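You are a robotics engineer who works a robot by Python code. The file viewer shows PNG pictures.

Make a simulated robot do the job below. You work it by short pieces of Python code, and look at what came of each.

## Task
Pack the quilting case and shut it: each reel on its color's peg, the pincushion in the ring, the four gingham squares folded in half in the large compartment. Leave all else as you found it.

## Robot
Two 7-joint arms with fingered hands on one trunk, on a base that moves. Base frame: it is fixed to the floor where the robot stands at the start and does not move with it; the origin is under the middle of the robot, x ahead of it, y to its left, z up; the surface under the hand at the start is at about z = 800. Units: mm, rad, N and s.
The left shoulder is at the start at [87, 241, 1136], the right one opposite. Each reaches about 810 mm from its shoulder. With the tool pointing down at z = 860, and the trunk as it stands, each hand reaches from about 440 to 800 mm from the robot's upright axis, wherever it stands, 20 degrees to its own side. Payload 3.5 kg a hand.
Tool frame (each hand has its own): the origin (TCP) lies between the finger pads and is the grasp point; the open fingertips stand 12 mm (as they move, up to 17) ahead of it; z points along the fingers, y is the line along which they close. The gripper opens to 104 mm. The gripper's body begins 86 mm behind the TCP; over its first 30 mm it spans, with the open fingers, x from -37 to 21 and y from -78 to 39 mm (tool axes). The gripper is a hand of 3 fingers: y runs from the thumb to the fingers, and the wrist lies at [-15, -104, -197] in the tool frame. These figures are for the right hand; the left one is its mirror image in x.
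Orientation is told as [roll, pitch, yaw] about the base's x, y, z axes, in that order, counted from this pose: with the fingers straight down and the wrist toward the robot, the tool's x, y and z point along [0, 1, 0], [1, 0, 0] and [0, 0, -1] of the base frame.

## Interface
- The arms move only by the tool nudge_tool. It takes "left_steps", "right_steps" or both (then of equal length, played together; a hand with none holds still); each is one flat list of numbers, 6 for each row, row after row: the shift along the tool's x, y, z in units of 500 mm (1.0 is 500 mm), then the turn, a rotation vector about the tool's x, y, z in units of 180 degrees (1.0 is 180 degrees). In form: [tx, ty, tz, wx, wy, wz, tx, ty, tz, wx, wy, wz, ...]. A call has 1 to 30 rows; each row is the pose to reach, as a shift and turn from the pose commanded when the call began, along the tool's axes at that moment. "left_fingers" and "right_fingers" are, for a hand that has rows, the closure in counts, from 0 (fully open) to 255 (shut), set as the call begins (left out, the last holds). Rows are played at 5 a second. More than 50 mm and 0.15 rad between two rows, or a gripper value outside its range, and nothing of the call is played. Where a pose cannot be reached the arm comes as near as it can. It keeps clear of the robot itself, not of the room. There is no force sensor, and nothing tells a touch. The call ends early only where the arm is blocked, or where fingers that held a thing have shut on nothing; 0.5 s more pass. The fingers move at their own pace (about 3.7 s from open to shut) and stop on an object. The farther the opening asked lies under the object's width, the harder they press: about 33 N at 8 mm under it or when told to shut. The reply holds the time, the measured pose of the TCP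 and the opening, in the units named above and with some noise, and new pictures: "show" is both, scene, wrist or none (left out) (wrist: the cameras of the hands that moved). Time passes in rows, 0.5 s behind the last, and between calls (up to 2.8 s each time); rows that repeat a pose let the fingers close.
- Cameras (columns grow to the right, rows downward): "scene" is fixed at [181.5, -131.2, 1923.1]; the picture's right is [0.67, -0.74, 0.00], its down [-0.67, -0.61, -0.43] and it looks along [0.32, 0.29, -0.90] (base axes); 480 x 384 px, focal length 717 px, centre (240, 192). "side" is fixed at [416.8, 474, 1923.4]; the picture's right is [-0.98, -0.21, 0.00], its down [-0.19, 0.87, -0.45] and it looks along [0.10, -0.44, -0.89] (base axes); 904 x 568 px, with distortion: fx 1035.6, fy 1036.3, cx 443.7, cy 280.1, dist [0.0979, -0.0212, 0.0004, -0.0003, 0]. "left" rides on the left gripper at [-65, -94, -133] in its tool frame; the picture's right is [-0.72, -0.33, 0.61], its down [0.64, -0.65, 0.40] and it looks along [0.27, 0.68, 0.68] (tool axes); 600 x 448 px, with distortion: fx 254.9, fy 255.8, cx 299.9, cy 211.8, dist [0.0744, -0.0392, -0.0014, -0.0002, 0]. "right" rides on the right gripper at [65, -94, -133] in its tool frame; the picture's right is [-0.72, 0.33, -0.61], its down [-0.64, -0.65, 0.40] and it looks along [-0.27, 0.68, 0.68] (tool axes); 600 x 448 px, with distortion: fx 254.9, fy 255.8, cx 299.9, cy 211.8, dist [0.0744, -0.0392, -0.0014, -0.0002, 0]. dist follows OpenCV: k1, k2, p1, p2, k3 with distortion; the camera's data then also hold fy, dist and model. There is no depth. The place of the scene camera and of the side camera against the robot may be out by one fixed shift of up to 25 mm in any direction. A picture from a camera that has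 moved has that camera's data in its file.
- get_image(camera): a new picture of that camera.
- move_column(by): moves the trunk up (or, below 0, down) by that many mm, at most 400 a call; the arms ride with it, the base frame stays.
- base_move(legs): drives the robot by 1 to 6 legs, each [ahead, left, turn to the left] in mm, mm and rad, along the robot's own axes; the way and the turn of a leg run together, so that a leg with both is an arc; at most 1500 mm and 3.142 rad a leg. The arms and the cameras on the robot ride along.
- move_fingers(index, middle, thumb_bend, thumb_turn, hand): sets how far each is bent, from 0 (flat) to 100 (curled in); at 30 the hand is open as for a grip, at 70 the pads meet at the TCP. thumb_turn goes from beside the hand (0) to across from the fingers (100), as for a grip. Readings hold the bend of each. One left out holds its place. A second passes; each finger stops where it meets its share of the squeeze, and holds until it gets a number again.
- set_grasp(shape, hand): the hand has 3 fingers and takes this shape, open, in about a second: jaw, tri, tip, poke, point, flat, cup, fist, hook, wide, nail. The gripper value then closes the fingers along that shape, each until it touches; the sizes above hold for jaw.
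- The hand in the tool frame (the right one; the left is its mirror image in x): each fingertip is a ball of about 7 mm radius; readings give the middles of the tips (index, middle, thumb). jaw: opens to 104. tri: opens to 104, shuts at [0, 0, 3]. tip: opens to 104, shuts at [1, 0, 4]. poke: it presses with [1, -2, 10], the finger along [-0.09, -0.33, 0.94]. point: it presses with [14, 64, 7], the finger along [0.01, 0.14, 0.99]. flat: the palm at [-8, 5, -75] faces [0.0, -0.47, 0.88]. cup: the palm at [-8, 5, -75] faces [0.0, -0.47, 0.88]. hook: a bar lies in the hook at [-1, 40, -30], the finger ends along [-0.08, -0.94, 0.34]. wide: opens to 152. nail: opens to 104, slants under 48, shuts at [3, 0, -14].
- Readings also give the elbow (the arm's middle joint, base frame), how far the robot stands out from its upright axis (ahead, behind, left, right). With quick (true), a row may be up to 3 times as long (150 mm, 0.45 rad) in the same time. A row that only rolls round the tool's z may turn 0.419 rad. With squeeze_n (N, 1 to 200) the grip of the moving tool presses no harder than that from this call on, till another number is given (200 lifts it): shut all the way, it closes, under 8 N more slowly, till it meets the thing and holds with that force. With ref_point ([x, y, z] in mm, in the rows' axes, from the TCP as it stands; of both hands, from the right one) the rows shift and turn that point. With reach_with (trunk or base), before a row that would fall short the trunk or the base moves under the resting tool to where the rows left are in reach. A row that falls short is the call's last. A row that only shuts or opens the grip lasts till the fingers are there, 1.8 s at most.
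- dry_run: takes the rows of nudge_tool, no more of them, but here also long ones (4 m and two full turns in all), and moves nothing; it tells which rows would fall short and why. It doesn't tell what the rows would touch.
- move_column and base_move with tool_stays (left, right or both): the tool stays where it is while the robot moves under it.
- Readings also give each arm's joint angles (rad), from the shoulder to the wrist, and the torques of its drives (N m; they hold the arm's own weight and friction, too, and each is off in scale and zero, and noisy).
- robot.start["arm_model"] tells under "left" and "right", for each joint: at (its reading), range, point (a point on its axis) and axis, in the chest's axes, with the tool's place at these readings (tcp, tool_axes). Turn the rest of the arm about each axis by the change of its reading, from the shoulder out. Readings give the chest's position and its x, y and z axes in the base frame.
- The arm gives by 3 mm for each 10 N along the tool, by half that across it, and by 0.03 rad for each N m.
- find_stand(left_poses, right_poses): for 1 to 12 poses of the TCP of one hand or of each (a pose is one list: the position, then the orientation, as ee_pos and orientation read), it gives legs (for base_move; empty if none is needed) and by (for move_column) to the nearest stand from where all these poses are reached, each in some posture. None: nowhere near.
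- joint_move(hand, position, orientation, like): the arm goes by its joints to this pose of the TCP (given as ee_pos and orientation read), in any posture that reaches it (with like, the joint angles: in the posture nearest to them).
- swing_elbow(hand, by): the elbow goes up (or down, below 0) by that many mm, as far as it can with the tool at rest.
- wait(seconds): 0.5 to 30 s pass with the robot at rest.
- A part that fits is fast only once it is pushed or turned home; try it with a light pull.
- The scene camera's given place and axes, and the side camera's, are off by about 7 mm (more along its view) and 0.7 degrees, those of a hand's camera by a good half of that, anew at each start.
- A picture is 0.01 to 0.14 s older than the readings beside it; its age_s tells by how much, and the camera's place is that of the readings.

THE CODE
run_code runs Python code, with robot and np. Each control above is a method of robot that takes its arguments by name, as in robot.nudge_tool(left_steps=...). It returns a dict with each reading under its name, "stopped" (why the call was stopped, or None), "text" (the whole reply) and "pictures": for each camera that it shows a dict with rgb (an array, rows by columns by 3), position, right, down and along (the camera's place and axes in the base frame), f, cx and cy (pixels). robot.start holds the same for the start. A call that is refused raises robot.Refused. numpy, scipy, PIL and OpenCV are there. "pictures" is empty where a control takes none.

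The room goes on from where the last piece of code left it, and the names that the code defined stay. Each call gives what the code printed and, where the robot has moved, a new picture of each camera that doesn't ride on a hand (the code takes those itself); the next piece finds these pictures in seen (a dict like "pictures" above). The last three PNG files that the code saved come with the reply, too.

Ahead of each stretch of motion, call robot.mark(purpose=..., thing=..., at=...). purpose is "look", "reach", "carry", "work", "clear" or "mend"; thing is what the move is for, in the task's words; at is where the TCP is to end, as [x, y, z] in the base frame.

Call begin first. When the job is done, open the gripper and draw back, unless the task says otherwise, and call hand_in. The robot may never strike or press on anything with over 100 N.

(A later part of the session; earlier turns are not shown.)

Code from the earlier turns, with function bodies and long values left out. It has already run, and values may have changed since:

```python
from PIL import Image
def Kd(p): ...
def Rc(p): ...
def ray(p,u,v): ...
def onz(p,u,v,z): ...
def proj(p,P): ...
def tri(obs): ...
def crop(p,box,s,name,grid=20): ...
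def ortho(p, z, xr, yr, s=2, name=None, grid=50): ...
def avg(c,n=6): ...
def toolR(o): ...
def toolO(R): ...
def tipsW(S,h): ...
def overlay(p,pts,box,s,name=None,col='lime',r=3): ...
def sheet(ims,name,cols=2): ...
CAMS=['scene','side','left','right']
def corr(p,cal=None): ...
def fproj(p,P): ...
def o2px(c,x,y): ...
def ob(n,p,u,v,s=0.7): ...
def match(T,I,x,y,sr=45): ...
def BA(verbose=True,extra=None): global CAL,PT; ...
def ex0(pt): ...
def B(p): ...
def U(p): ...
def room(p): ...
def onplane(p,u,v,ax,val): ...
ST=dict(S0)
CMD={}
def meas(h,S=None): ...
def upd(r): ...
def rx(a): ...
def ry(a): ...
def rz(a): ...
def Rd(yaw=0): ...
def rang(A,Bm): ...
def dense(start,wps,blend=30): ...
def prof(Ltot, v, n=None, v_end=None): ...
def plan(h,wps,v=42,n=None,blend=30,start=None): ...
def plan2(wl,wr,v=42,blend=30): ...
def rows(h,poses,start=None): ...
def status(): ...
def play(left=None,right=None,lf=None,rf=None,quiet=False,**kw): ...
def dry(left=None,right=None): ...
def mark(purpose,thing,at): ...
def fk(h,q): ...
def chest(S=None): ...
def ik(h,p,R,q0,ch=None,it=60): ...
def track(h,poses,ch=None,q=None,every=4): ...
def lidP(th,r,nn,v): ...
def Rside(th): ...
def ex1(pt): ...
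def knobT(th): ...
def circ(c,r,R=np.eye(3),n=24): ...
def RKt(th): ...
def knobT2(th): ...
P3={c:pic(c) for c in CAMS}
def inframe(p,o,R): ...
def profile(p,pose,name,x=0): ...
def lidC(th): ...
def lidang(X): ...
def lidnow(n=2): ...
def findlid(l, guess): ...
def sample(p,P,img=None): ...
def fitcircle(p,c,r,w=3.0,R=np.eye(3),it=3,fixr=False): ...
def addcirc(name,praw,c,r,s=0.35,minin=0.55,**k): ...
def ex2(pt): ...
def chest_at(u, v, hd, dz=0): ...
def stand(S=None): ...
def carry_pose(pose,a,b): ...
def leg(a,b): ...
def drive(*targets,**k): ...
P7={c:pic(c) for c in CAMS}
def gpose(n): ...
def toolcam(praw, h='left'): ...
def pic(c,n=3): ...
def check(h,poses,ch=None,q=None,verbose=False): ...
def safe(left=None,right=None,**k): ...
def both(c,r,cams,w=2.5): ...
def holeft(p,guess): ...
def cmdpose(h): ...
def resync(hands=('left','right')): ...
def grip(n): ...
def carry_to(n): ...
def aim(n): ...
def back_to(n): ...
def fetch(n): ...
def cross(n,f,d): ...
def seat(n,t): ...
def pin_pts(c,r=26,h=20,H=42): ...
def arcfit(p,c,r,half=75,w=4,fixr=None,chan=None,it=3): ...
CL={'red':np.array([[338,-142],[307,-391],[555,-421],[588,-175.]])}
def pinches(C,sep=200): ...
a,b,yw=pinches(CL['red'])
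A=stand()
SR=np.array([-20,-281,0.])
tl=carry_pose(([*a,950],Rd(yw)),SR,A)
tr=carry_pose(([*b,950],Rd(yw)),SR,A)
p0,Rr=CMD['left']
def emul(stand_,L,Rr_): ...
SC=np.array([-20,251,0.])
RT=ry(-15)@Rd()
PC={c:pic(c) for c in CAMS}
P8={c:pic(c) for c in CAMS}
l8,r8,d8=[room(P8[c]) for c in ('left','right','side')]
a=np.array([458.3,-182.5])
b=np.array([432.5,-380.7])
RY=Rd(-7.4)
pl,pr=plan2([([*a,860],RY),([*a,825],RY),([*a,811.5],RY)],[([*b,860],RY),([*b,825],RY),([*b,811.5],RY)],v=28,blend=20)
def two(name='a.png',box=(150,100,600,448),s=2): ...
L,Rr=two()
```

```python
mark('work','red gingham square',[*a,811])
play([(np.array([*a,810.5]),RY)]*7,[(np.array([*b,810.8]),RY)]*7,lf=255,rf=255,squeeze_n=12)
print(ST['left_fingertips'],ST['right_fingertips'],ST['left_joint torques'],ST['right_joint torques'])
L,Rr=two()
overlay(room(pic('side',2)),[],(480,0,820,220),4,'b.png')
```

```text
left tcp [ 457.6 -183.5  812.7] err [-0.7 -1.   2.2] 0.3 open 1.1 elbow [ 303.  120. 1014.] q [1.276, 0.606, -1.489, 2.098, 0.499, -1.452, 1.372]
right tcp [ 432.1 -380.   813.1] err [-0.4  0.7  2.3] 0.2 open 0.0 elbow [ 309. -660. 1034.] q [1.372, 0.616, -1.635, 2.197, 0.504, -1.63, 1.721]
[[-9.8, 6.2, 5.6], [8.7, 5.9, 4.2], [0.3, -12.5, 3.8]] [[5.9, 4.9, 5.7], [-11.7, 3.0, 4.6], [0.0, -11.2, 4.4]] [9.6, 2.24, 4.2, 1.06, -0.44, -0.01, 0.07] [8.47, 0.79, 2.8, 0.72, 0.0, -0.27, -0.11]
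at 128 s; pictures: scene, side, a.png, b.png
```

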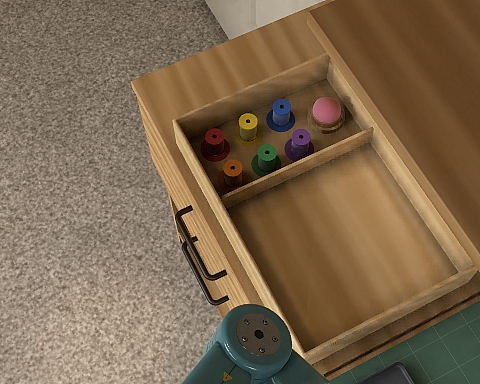

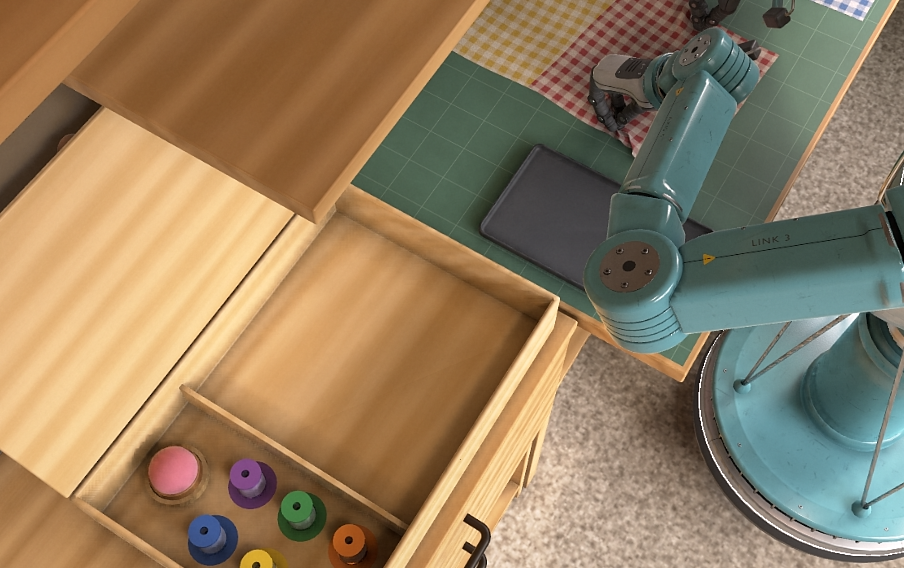

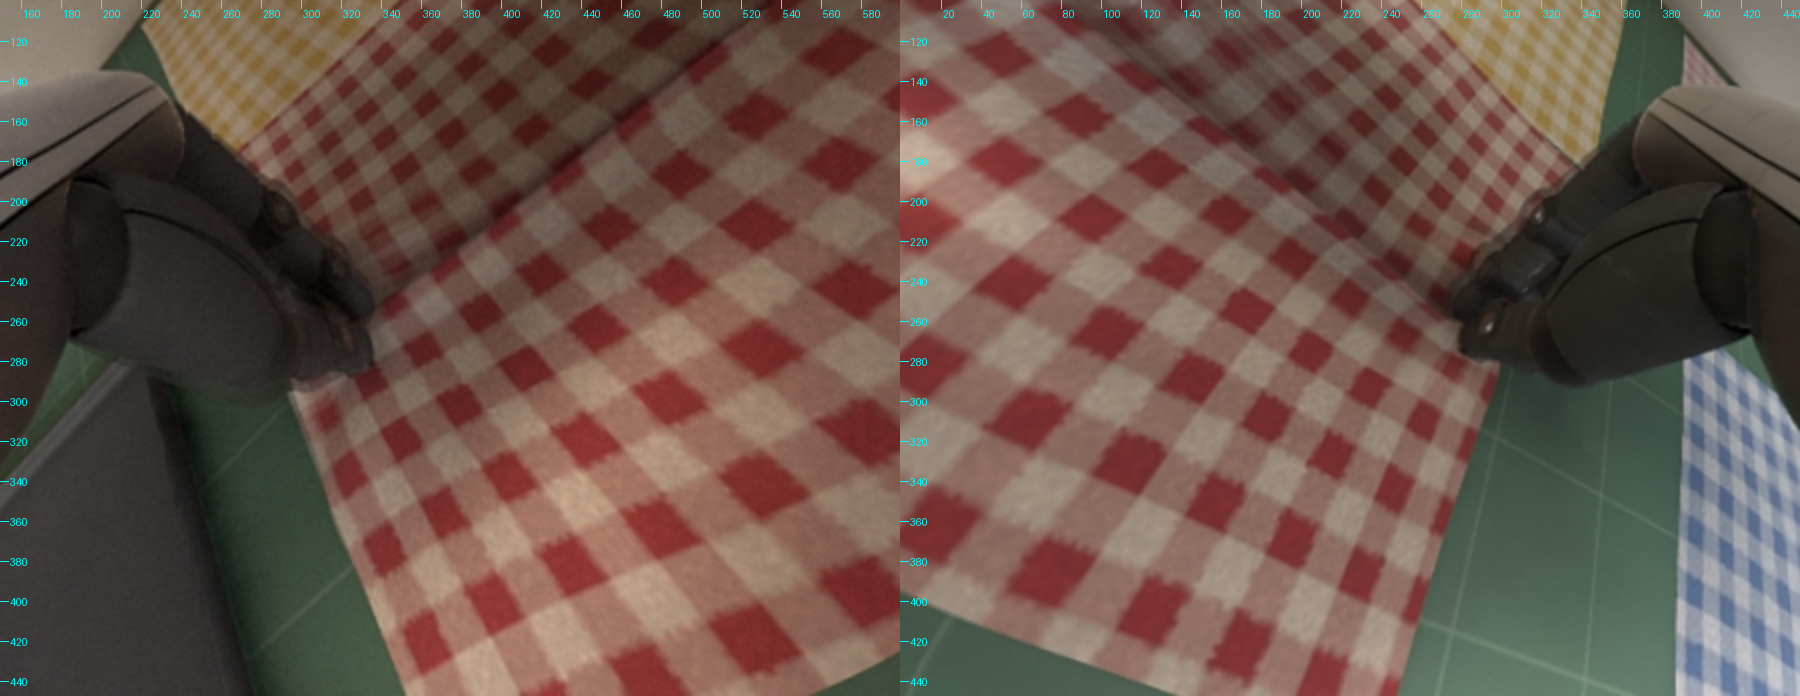

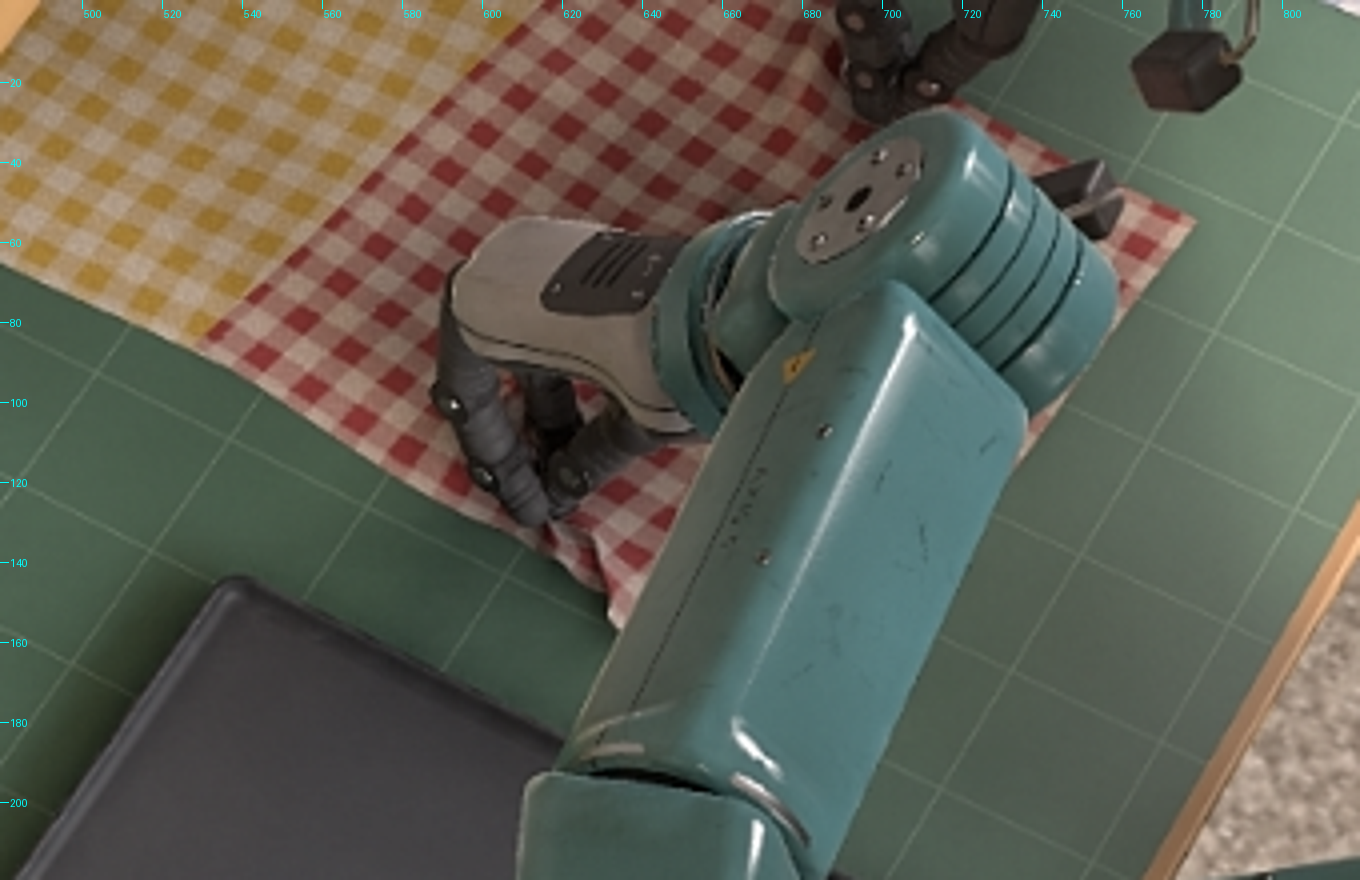

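```python
mark('work','red gingham square',[*a,950])
pl,pr=plan2([([*a,866],RY)],[([*b,866],RY)],v=16)
play(pl,pr)
print(ST['left_fingertips'],ST['right_fingertips'])
L,Rr=two()
overlay(room(pic('side',2)),[],(480,0,820,220),4,'b.png')
```

```text
left tcp [ 458.1 -182.8  866.6] err [-0.2 -0.3  0.6] 0.2 open 0.0 elbow [ 314.  122. 1041.] q [1.381, 0.613, -1.422, 2.168, 0.637, -1.548, 1.36]
right tcp [ 432.3 -380.7  866.4] err [-0.2  0.   0.4] 0.3 open 0.0 elbow [ 317. -662. 1061.] q [1.47, 0.621, -1.548, 2.269, 0.654, -1.719, 1.702]
[[-9.0, -1.8, 2.9], [9.2, -2.6, 2.6], [-0.1, -5.6, 2.8]] [[7.1, -0.3, 3.2], [-11.2, 2.6, 3.7], [-2.6, -6.2, 2.9]]
at 131 s; pictures: scene, side, a.png, b.png
```

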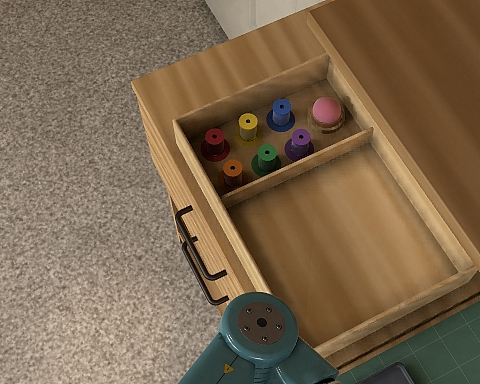

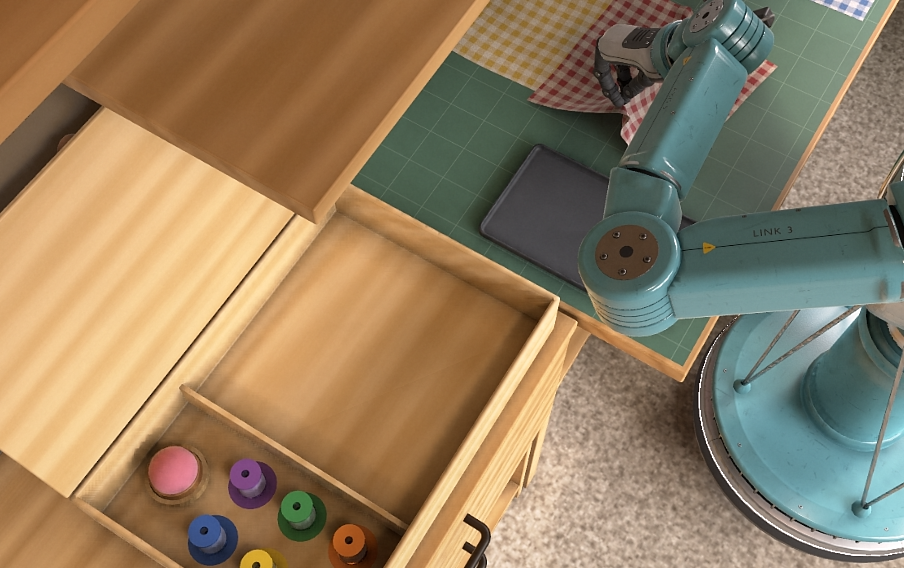

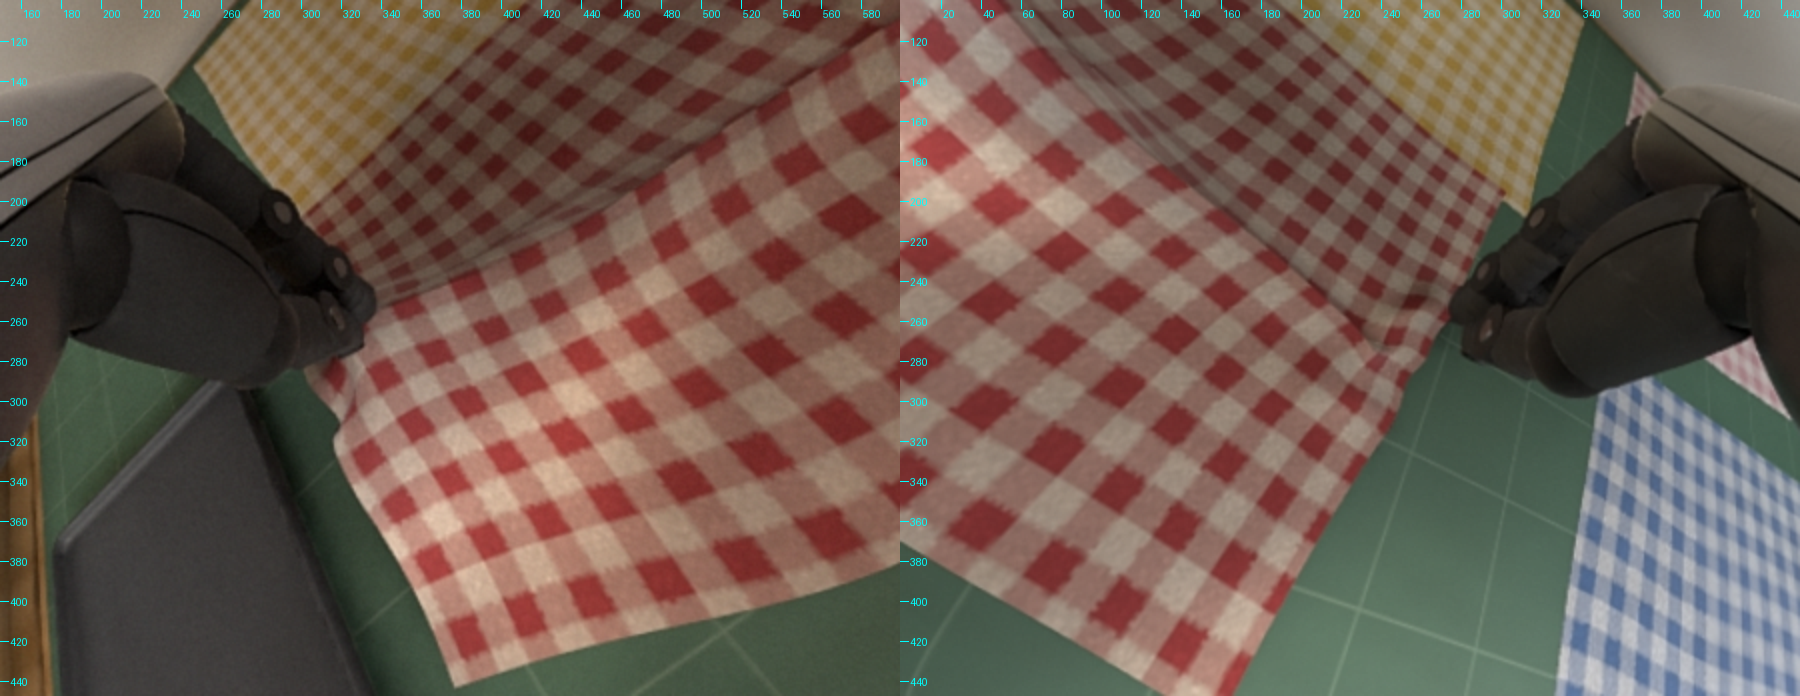

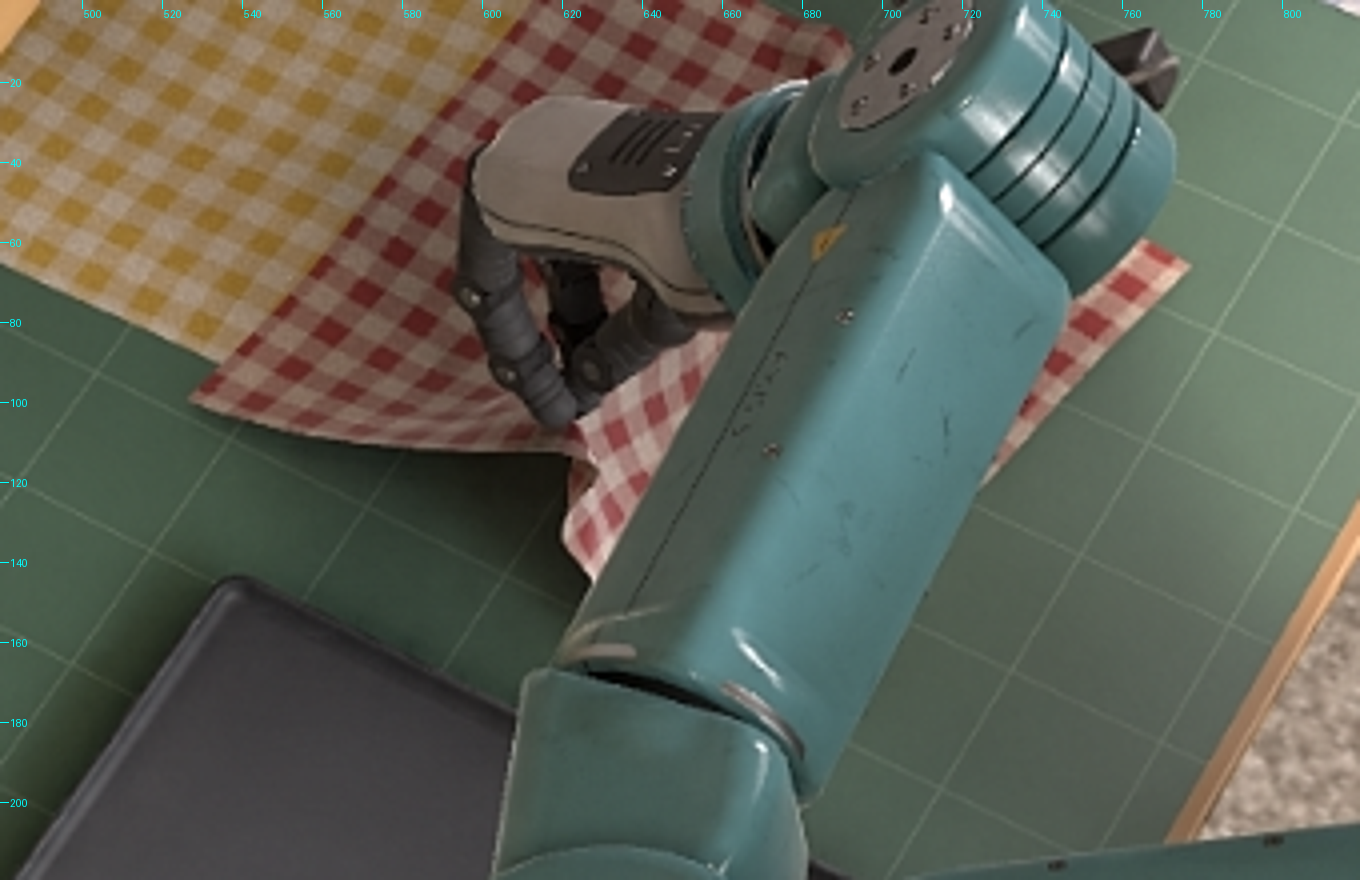

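```python
L=pic('left',6);Rr=pic('right',6);Dd=pic('side',6)
def bright(p,g=1.6):
    q=dict(p); q['rgb']=np.clip(255*(p['rgb']/255.*1.15)**(1/g),0,255).astype('uint8'); return q
sheet([overlay(bright(room(L)),U(tipsW(ST,'left')),(270,190,430,350),6),overlay(bright(room(Rr)),U(tipsW(ST,'right')),(170,190,330,350),6)],'a.png')
overlay(bright(room(Dd),1.3),U(tipsW(ST,'left')),(560,50,680,170),9,'b.png')
ortho(bright(room(Rr)),802,(280,620),(-480,-120),3.5,'c.png')
```

```text
at 131 s; pictures: a.png, b.png, c.png
```

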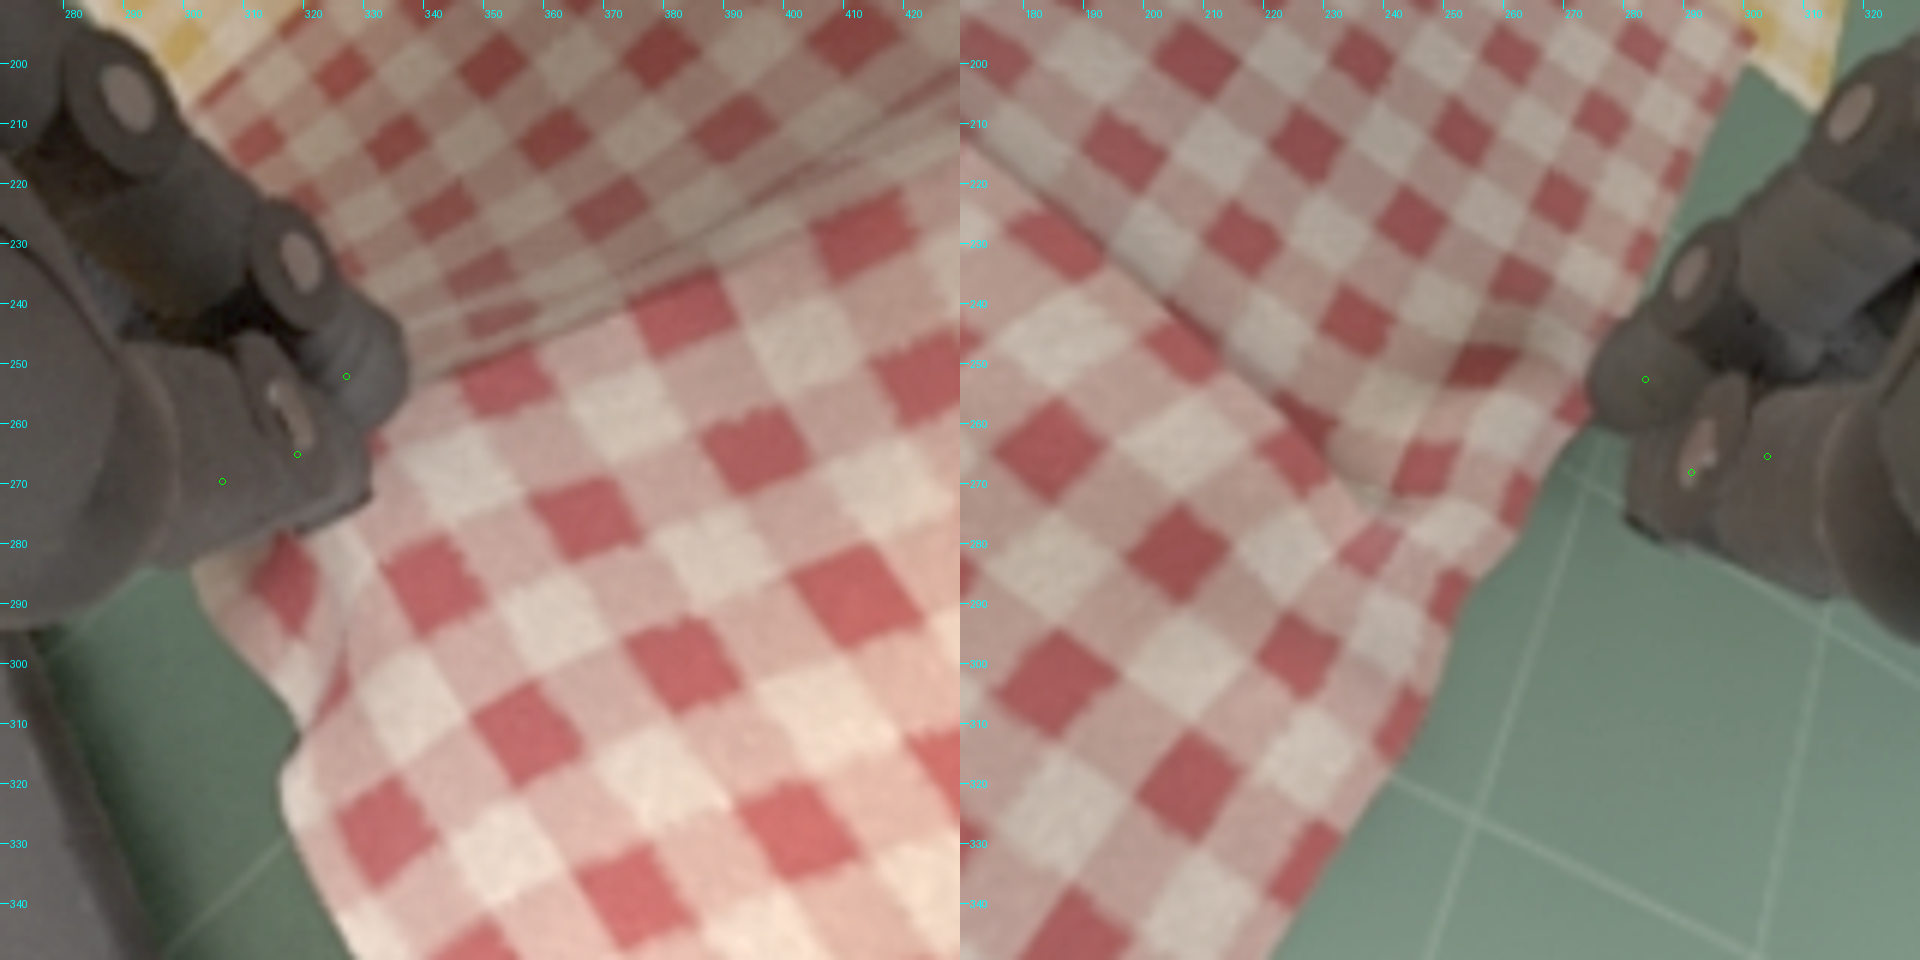

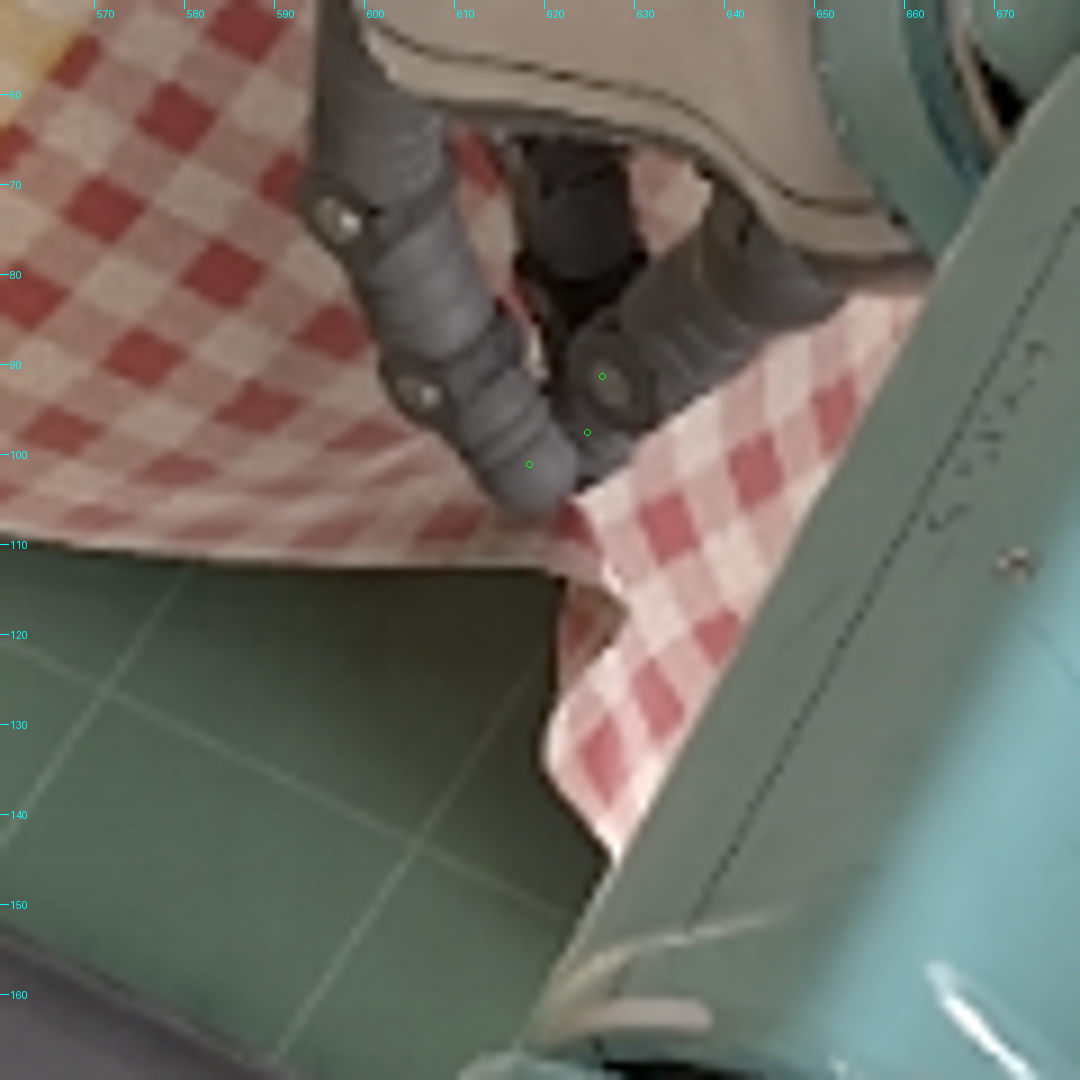

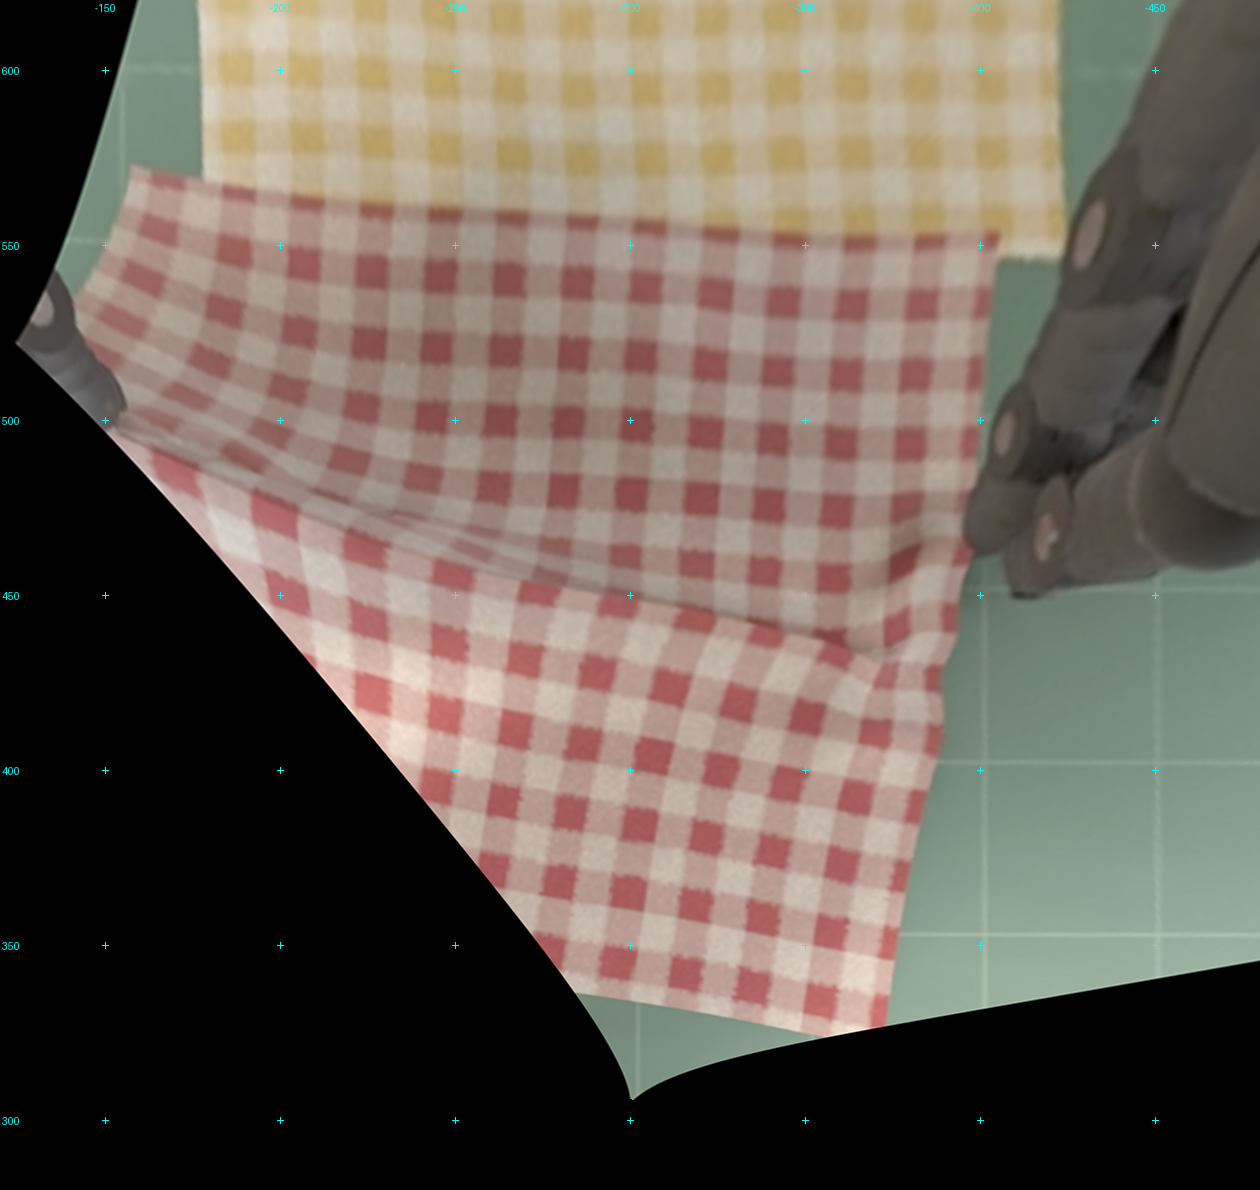

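```python
b=np.array([436.,-364.])
mark('mend','red gingham square',[*b,811])
upd(robot.set_grasp(shape='tri',hand='right'))
pr=plan('right',[([*b,845],RY),([*b,811.3],RY)],n=11,blend=10)
safe(right=pr,rf=137)
print(ST['right_fingertips'])
R1=pic('right',3)
play(right=[CMD['right']],rf=215)
print(ST['right_fingertips'])
R2=pic('right',3);L2=pic('left',3)
sheet([overlay(bright(room(p)),[],(150,170,370,360),4) for p in (R1,R2)]+[overlay(bright(room(L2)),[],(380,0,600,190),4),overlay(bright(room(pic('side',3))),[],(620,0,790,140),5)],'a.png')
```

```text
left tcp [ 458.  -182.7  866.3] err [-0.3 -0.2  0.3] 0.2 open 0.0 elbow [ 314.  122. 1041.] q [1.381, 0.613, -1.422, 2.166, 0.637, -1.548, 1.36]
right tcp [ 436.  -363.8  812.4] err [-0.   0.2  1.1] 0.3 open 47.5 elbow [ 318. -643. 1033.] q [1.382, 0.553, -1.642, 2.155, 0.517, -1.646, 1.738]
[[8.4, 31.6, 3.8], [-9.4, 31.4, 4.9], [0.0, -31.8, 2.8]]
left tcp [ 458.  -182.7  866.3] err [-0.3 -0.2  0.3] 0.2 open 0.0 elbow [ 314.  122. 1041.] q [1.381, 0.613, -1.422, 2.168, 0.637, -1.548, 1.36]
right tcp [ 435.8 -363.9  811.2] err [-0.2  0.1 -0.1] 0.2 open 13.7 elbow [ 318. -643. 1033.] q [1.381, 0.553, -1.644, 2.155, 0.517, -1.644, 1.738]
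[[8.4, 8.0, 1.3], [-9.5, 9.0, 2.2], [0.5, -5.7, 0.0]]
at 137 s; pictures: scene, side, a.png
```

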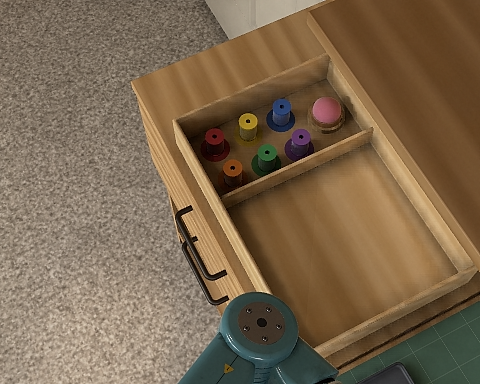

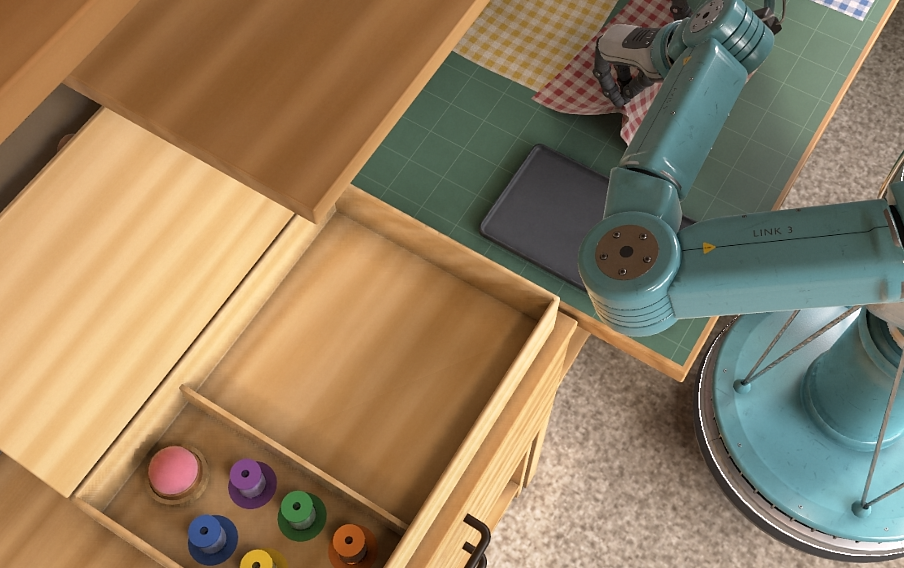

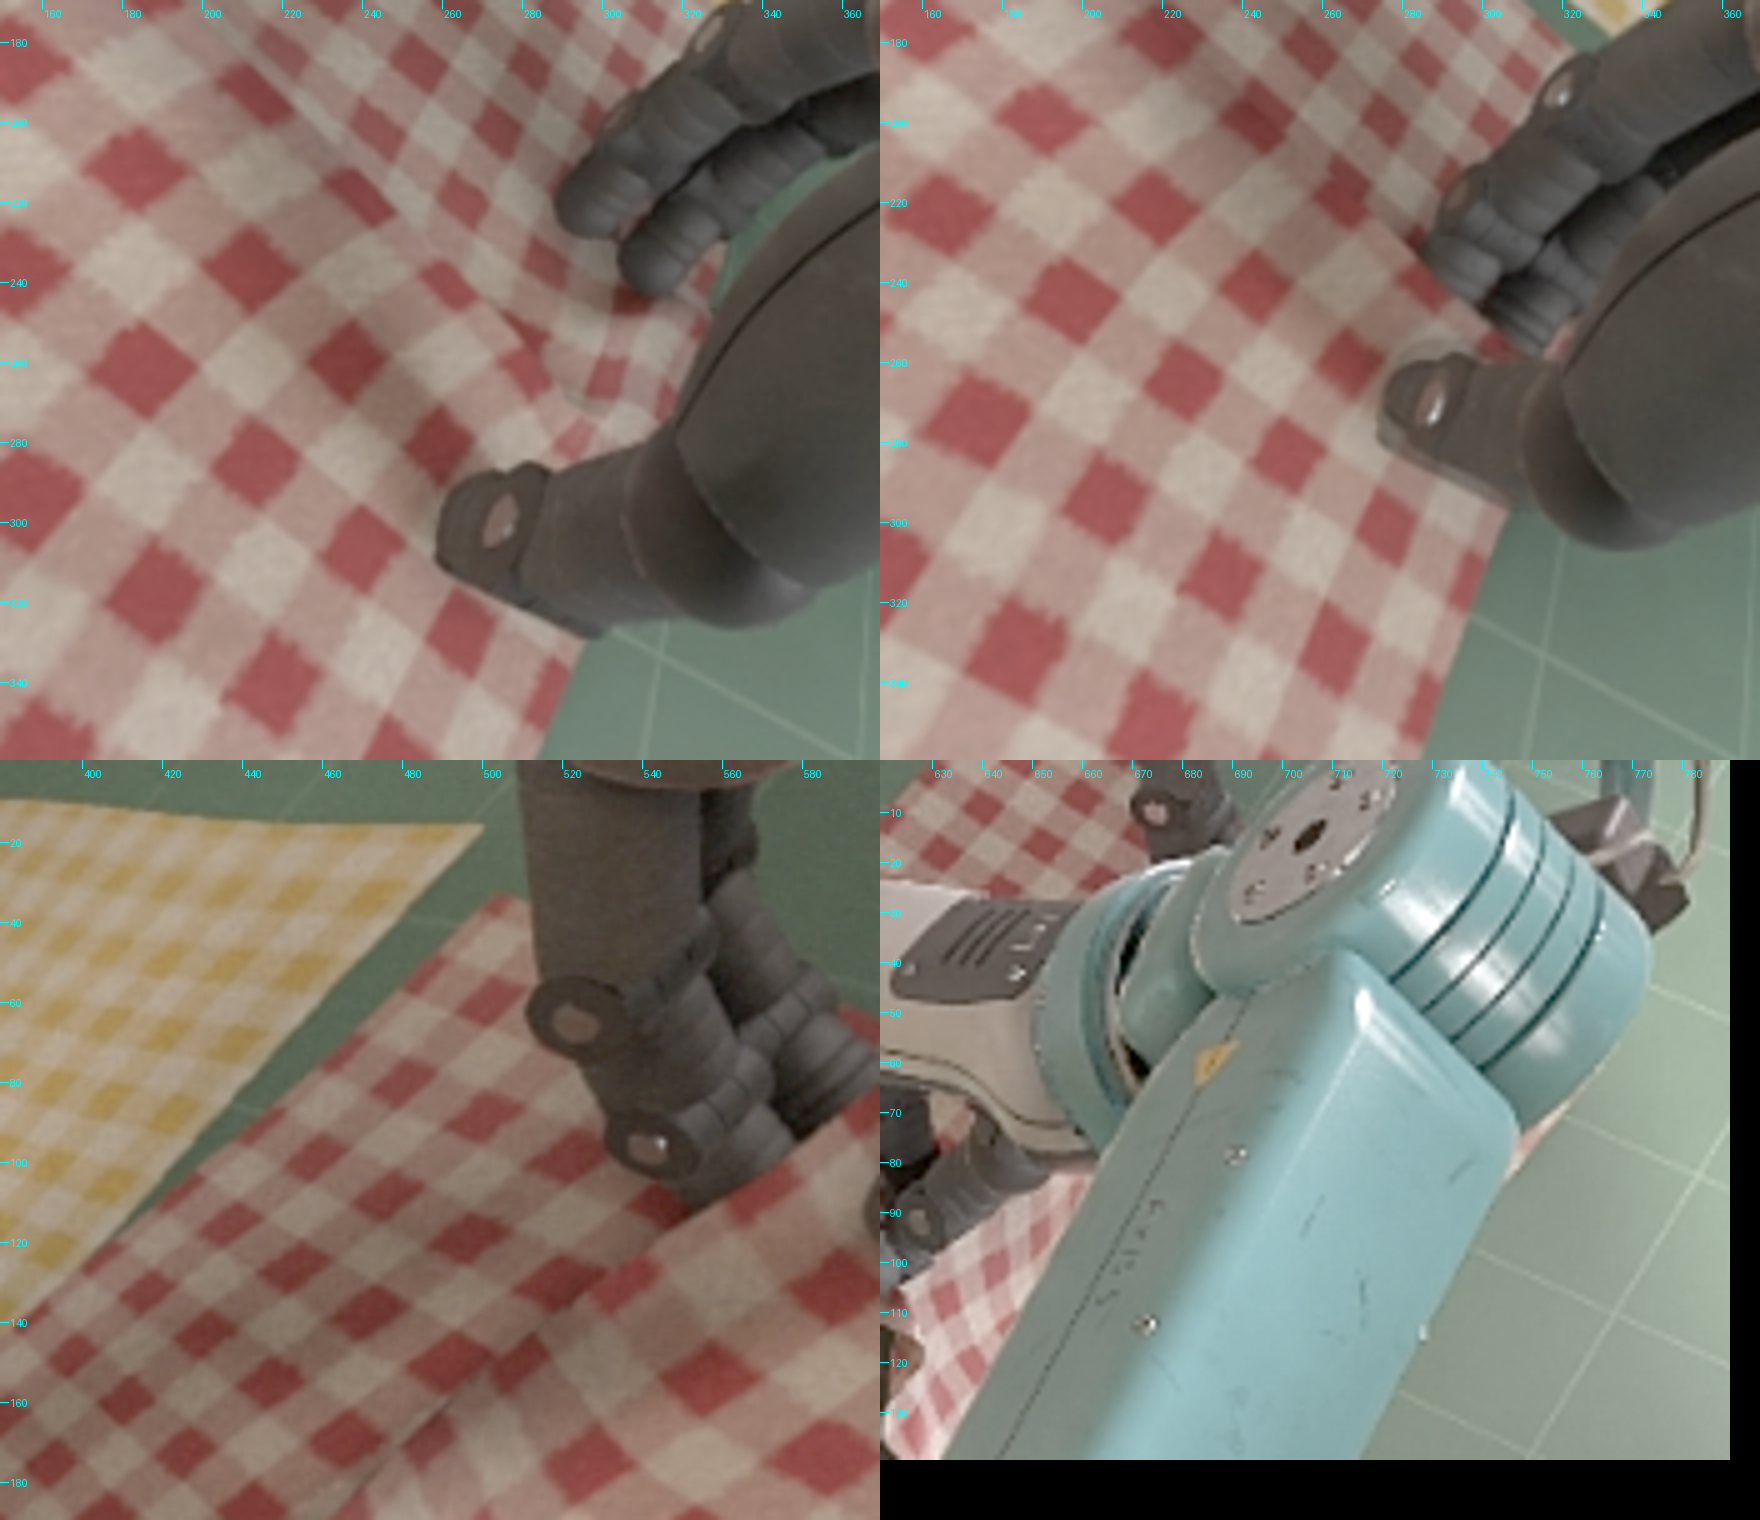

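```python
play(right=[CMD['right']],rf=255)
print(ST['right_fingertips'])
R1=pic('right',2)
b2=np.array([434.5,-374.])
play(right=plan('right',[([*b,835],RY),([*b2,866],RY)],v=16))
print(ST['right_fingertips'])
R2=pic('right',3);L2=pic('left',3)
sheet([overlay(bright(room(p)),[],(150,170,370,360),4) for p in (R1,R2)],'b.png')
sheet([overlay(bright(room(L2)),[],(150,0,600,448),2),overlay(bright(room(R2)),[],(0,0,450,448),2)],'a.png')
```

```text
left tcp [ 458.  -182.7  866.2] err [-0.3 -0.2  0.2] 0.2 open 0.0 elbow [ 314.  122. 1041.] q [1.381, 0.613, -1.422, 2.168, 0.637, -1.548, 1.36]
right tcp [ 435.9 -363.9  811.5] err [-0.1  0.1  0.2] 0.3 open 7.6 elbow [ 318. -643. 1033.] q [1.382, 0.553, -1.644, 2.155, 0.517, -1.644, 1.738]
[[7.9, 6.1, 3.0], [-8.7, 5.7, 2.1], [0.3, -6.3, 1.7]]
left tcp [ 458.  -182.7  866.1] err [-0.3 -0.2  0.1] 0.2 open 0.0 elbow [ 314.  122. 1041.] q [1.379, 0.613, -1.424, 2.166, 0.637, -1.546, 1.36]
right tcp [ 434.5 -374.1  866.3] err [-0.  -0.1  0.3] 0.3 open 6.1 elbow [ 321. -655. 1061.] q [1.477, 0.597, -1.555, 2.25, 0.658, -1.721, 1.709]
[[7.9, 6.1, 3.0], [-9.5, 5.0, 2.2], [0.3, -6.3, 1.7]]
at 139 s; pictures: scene, side, b.png, a.png
```

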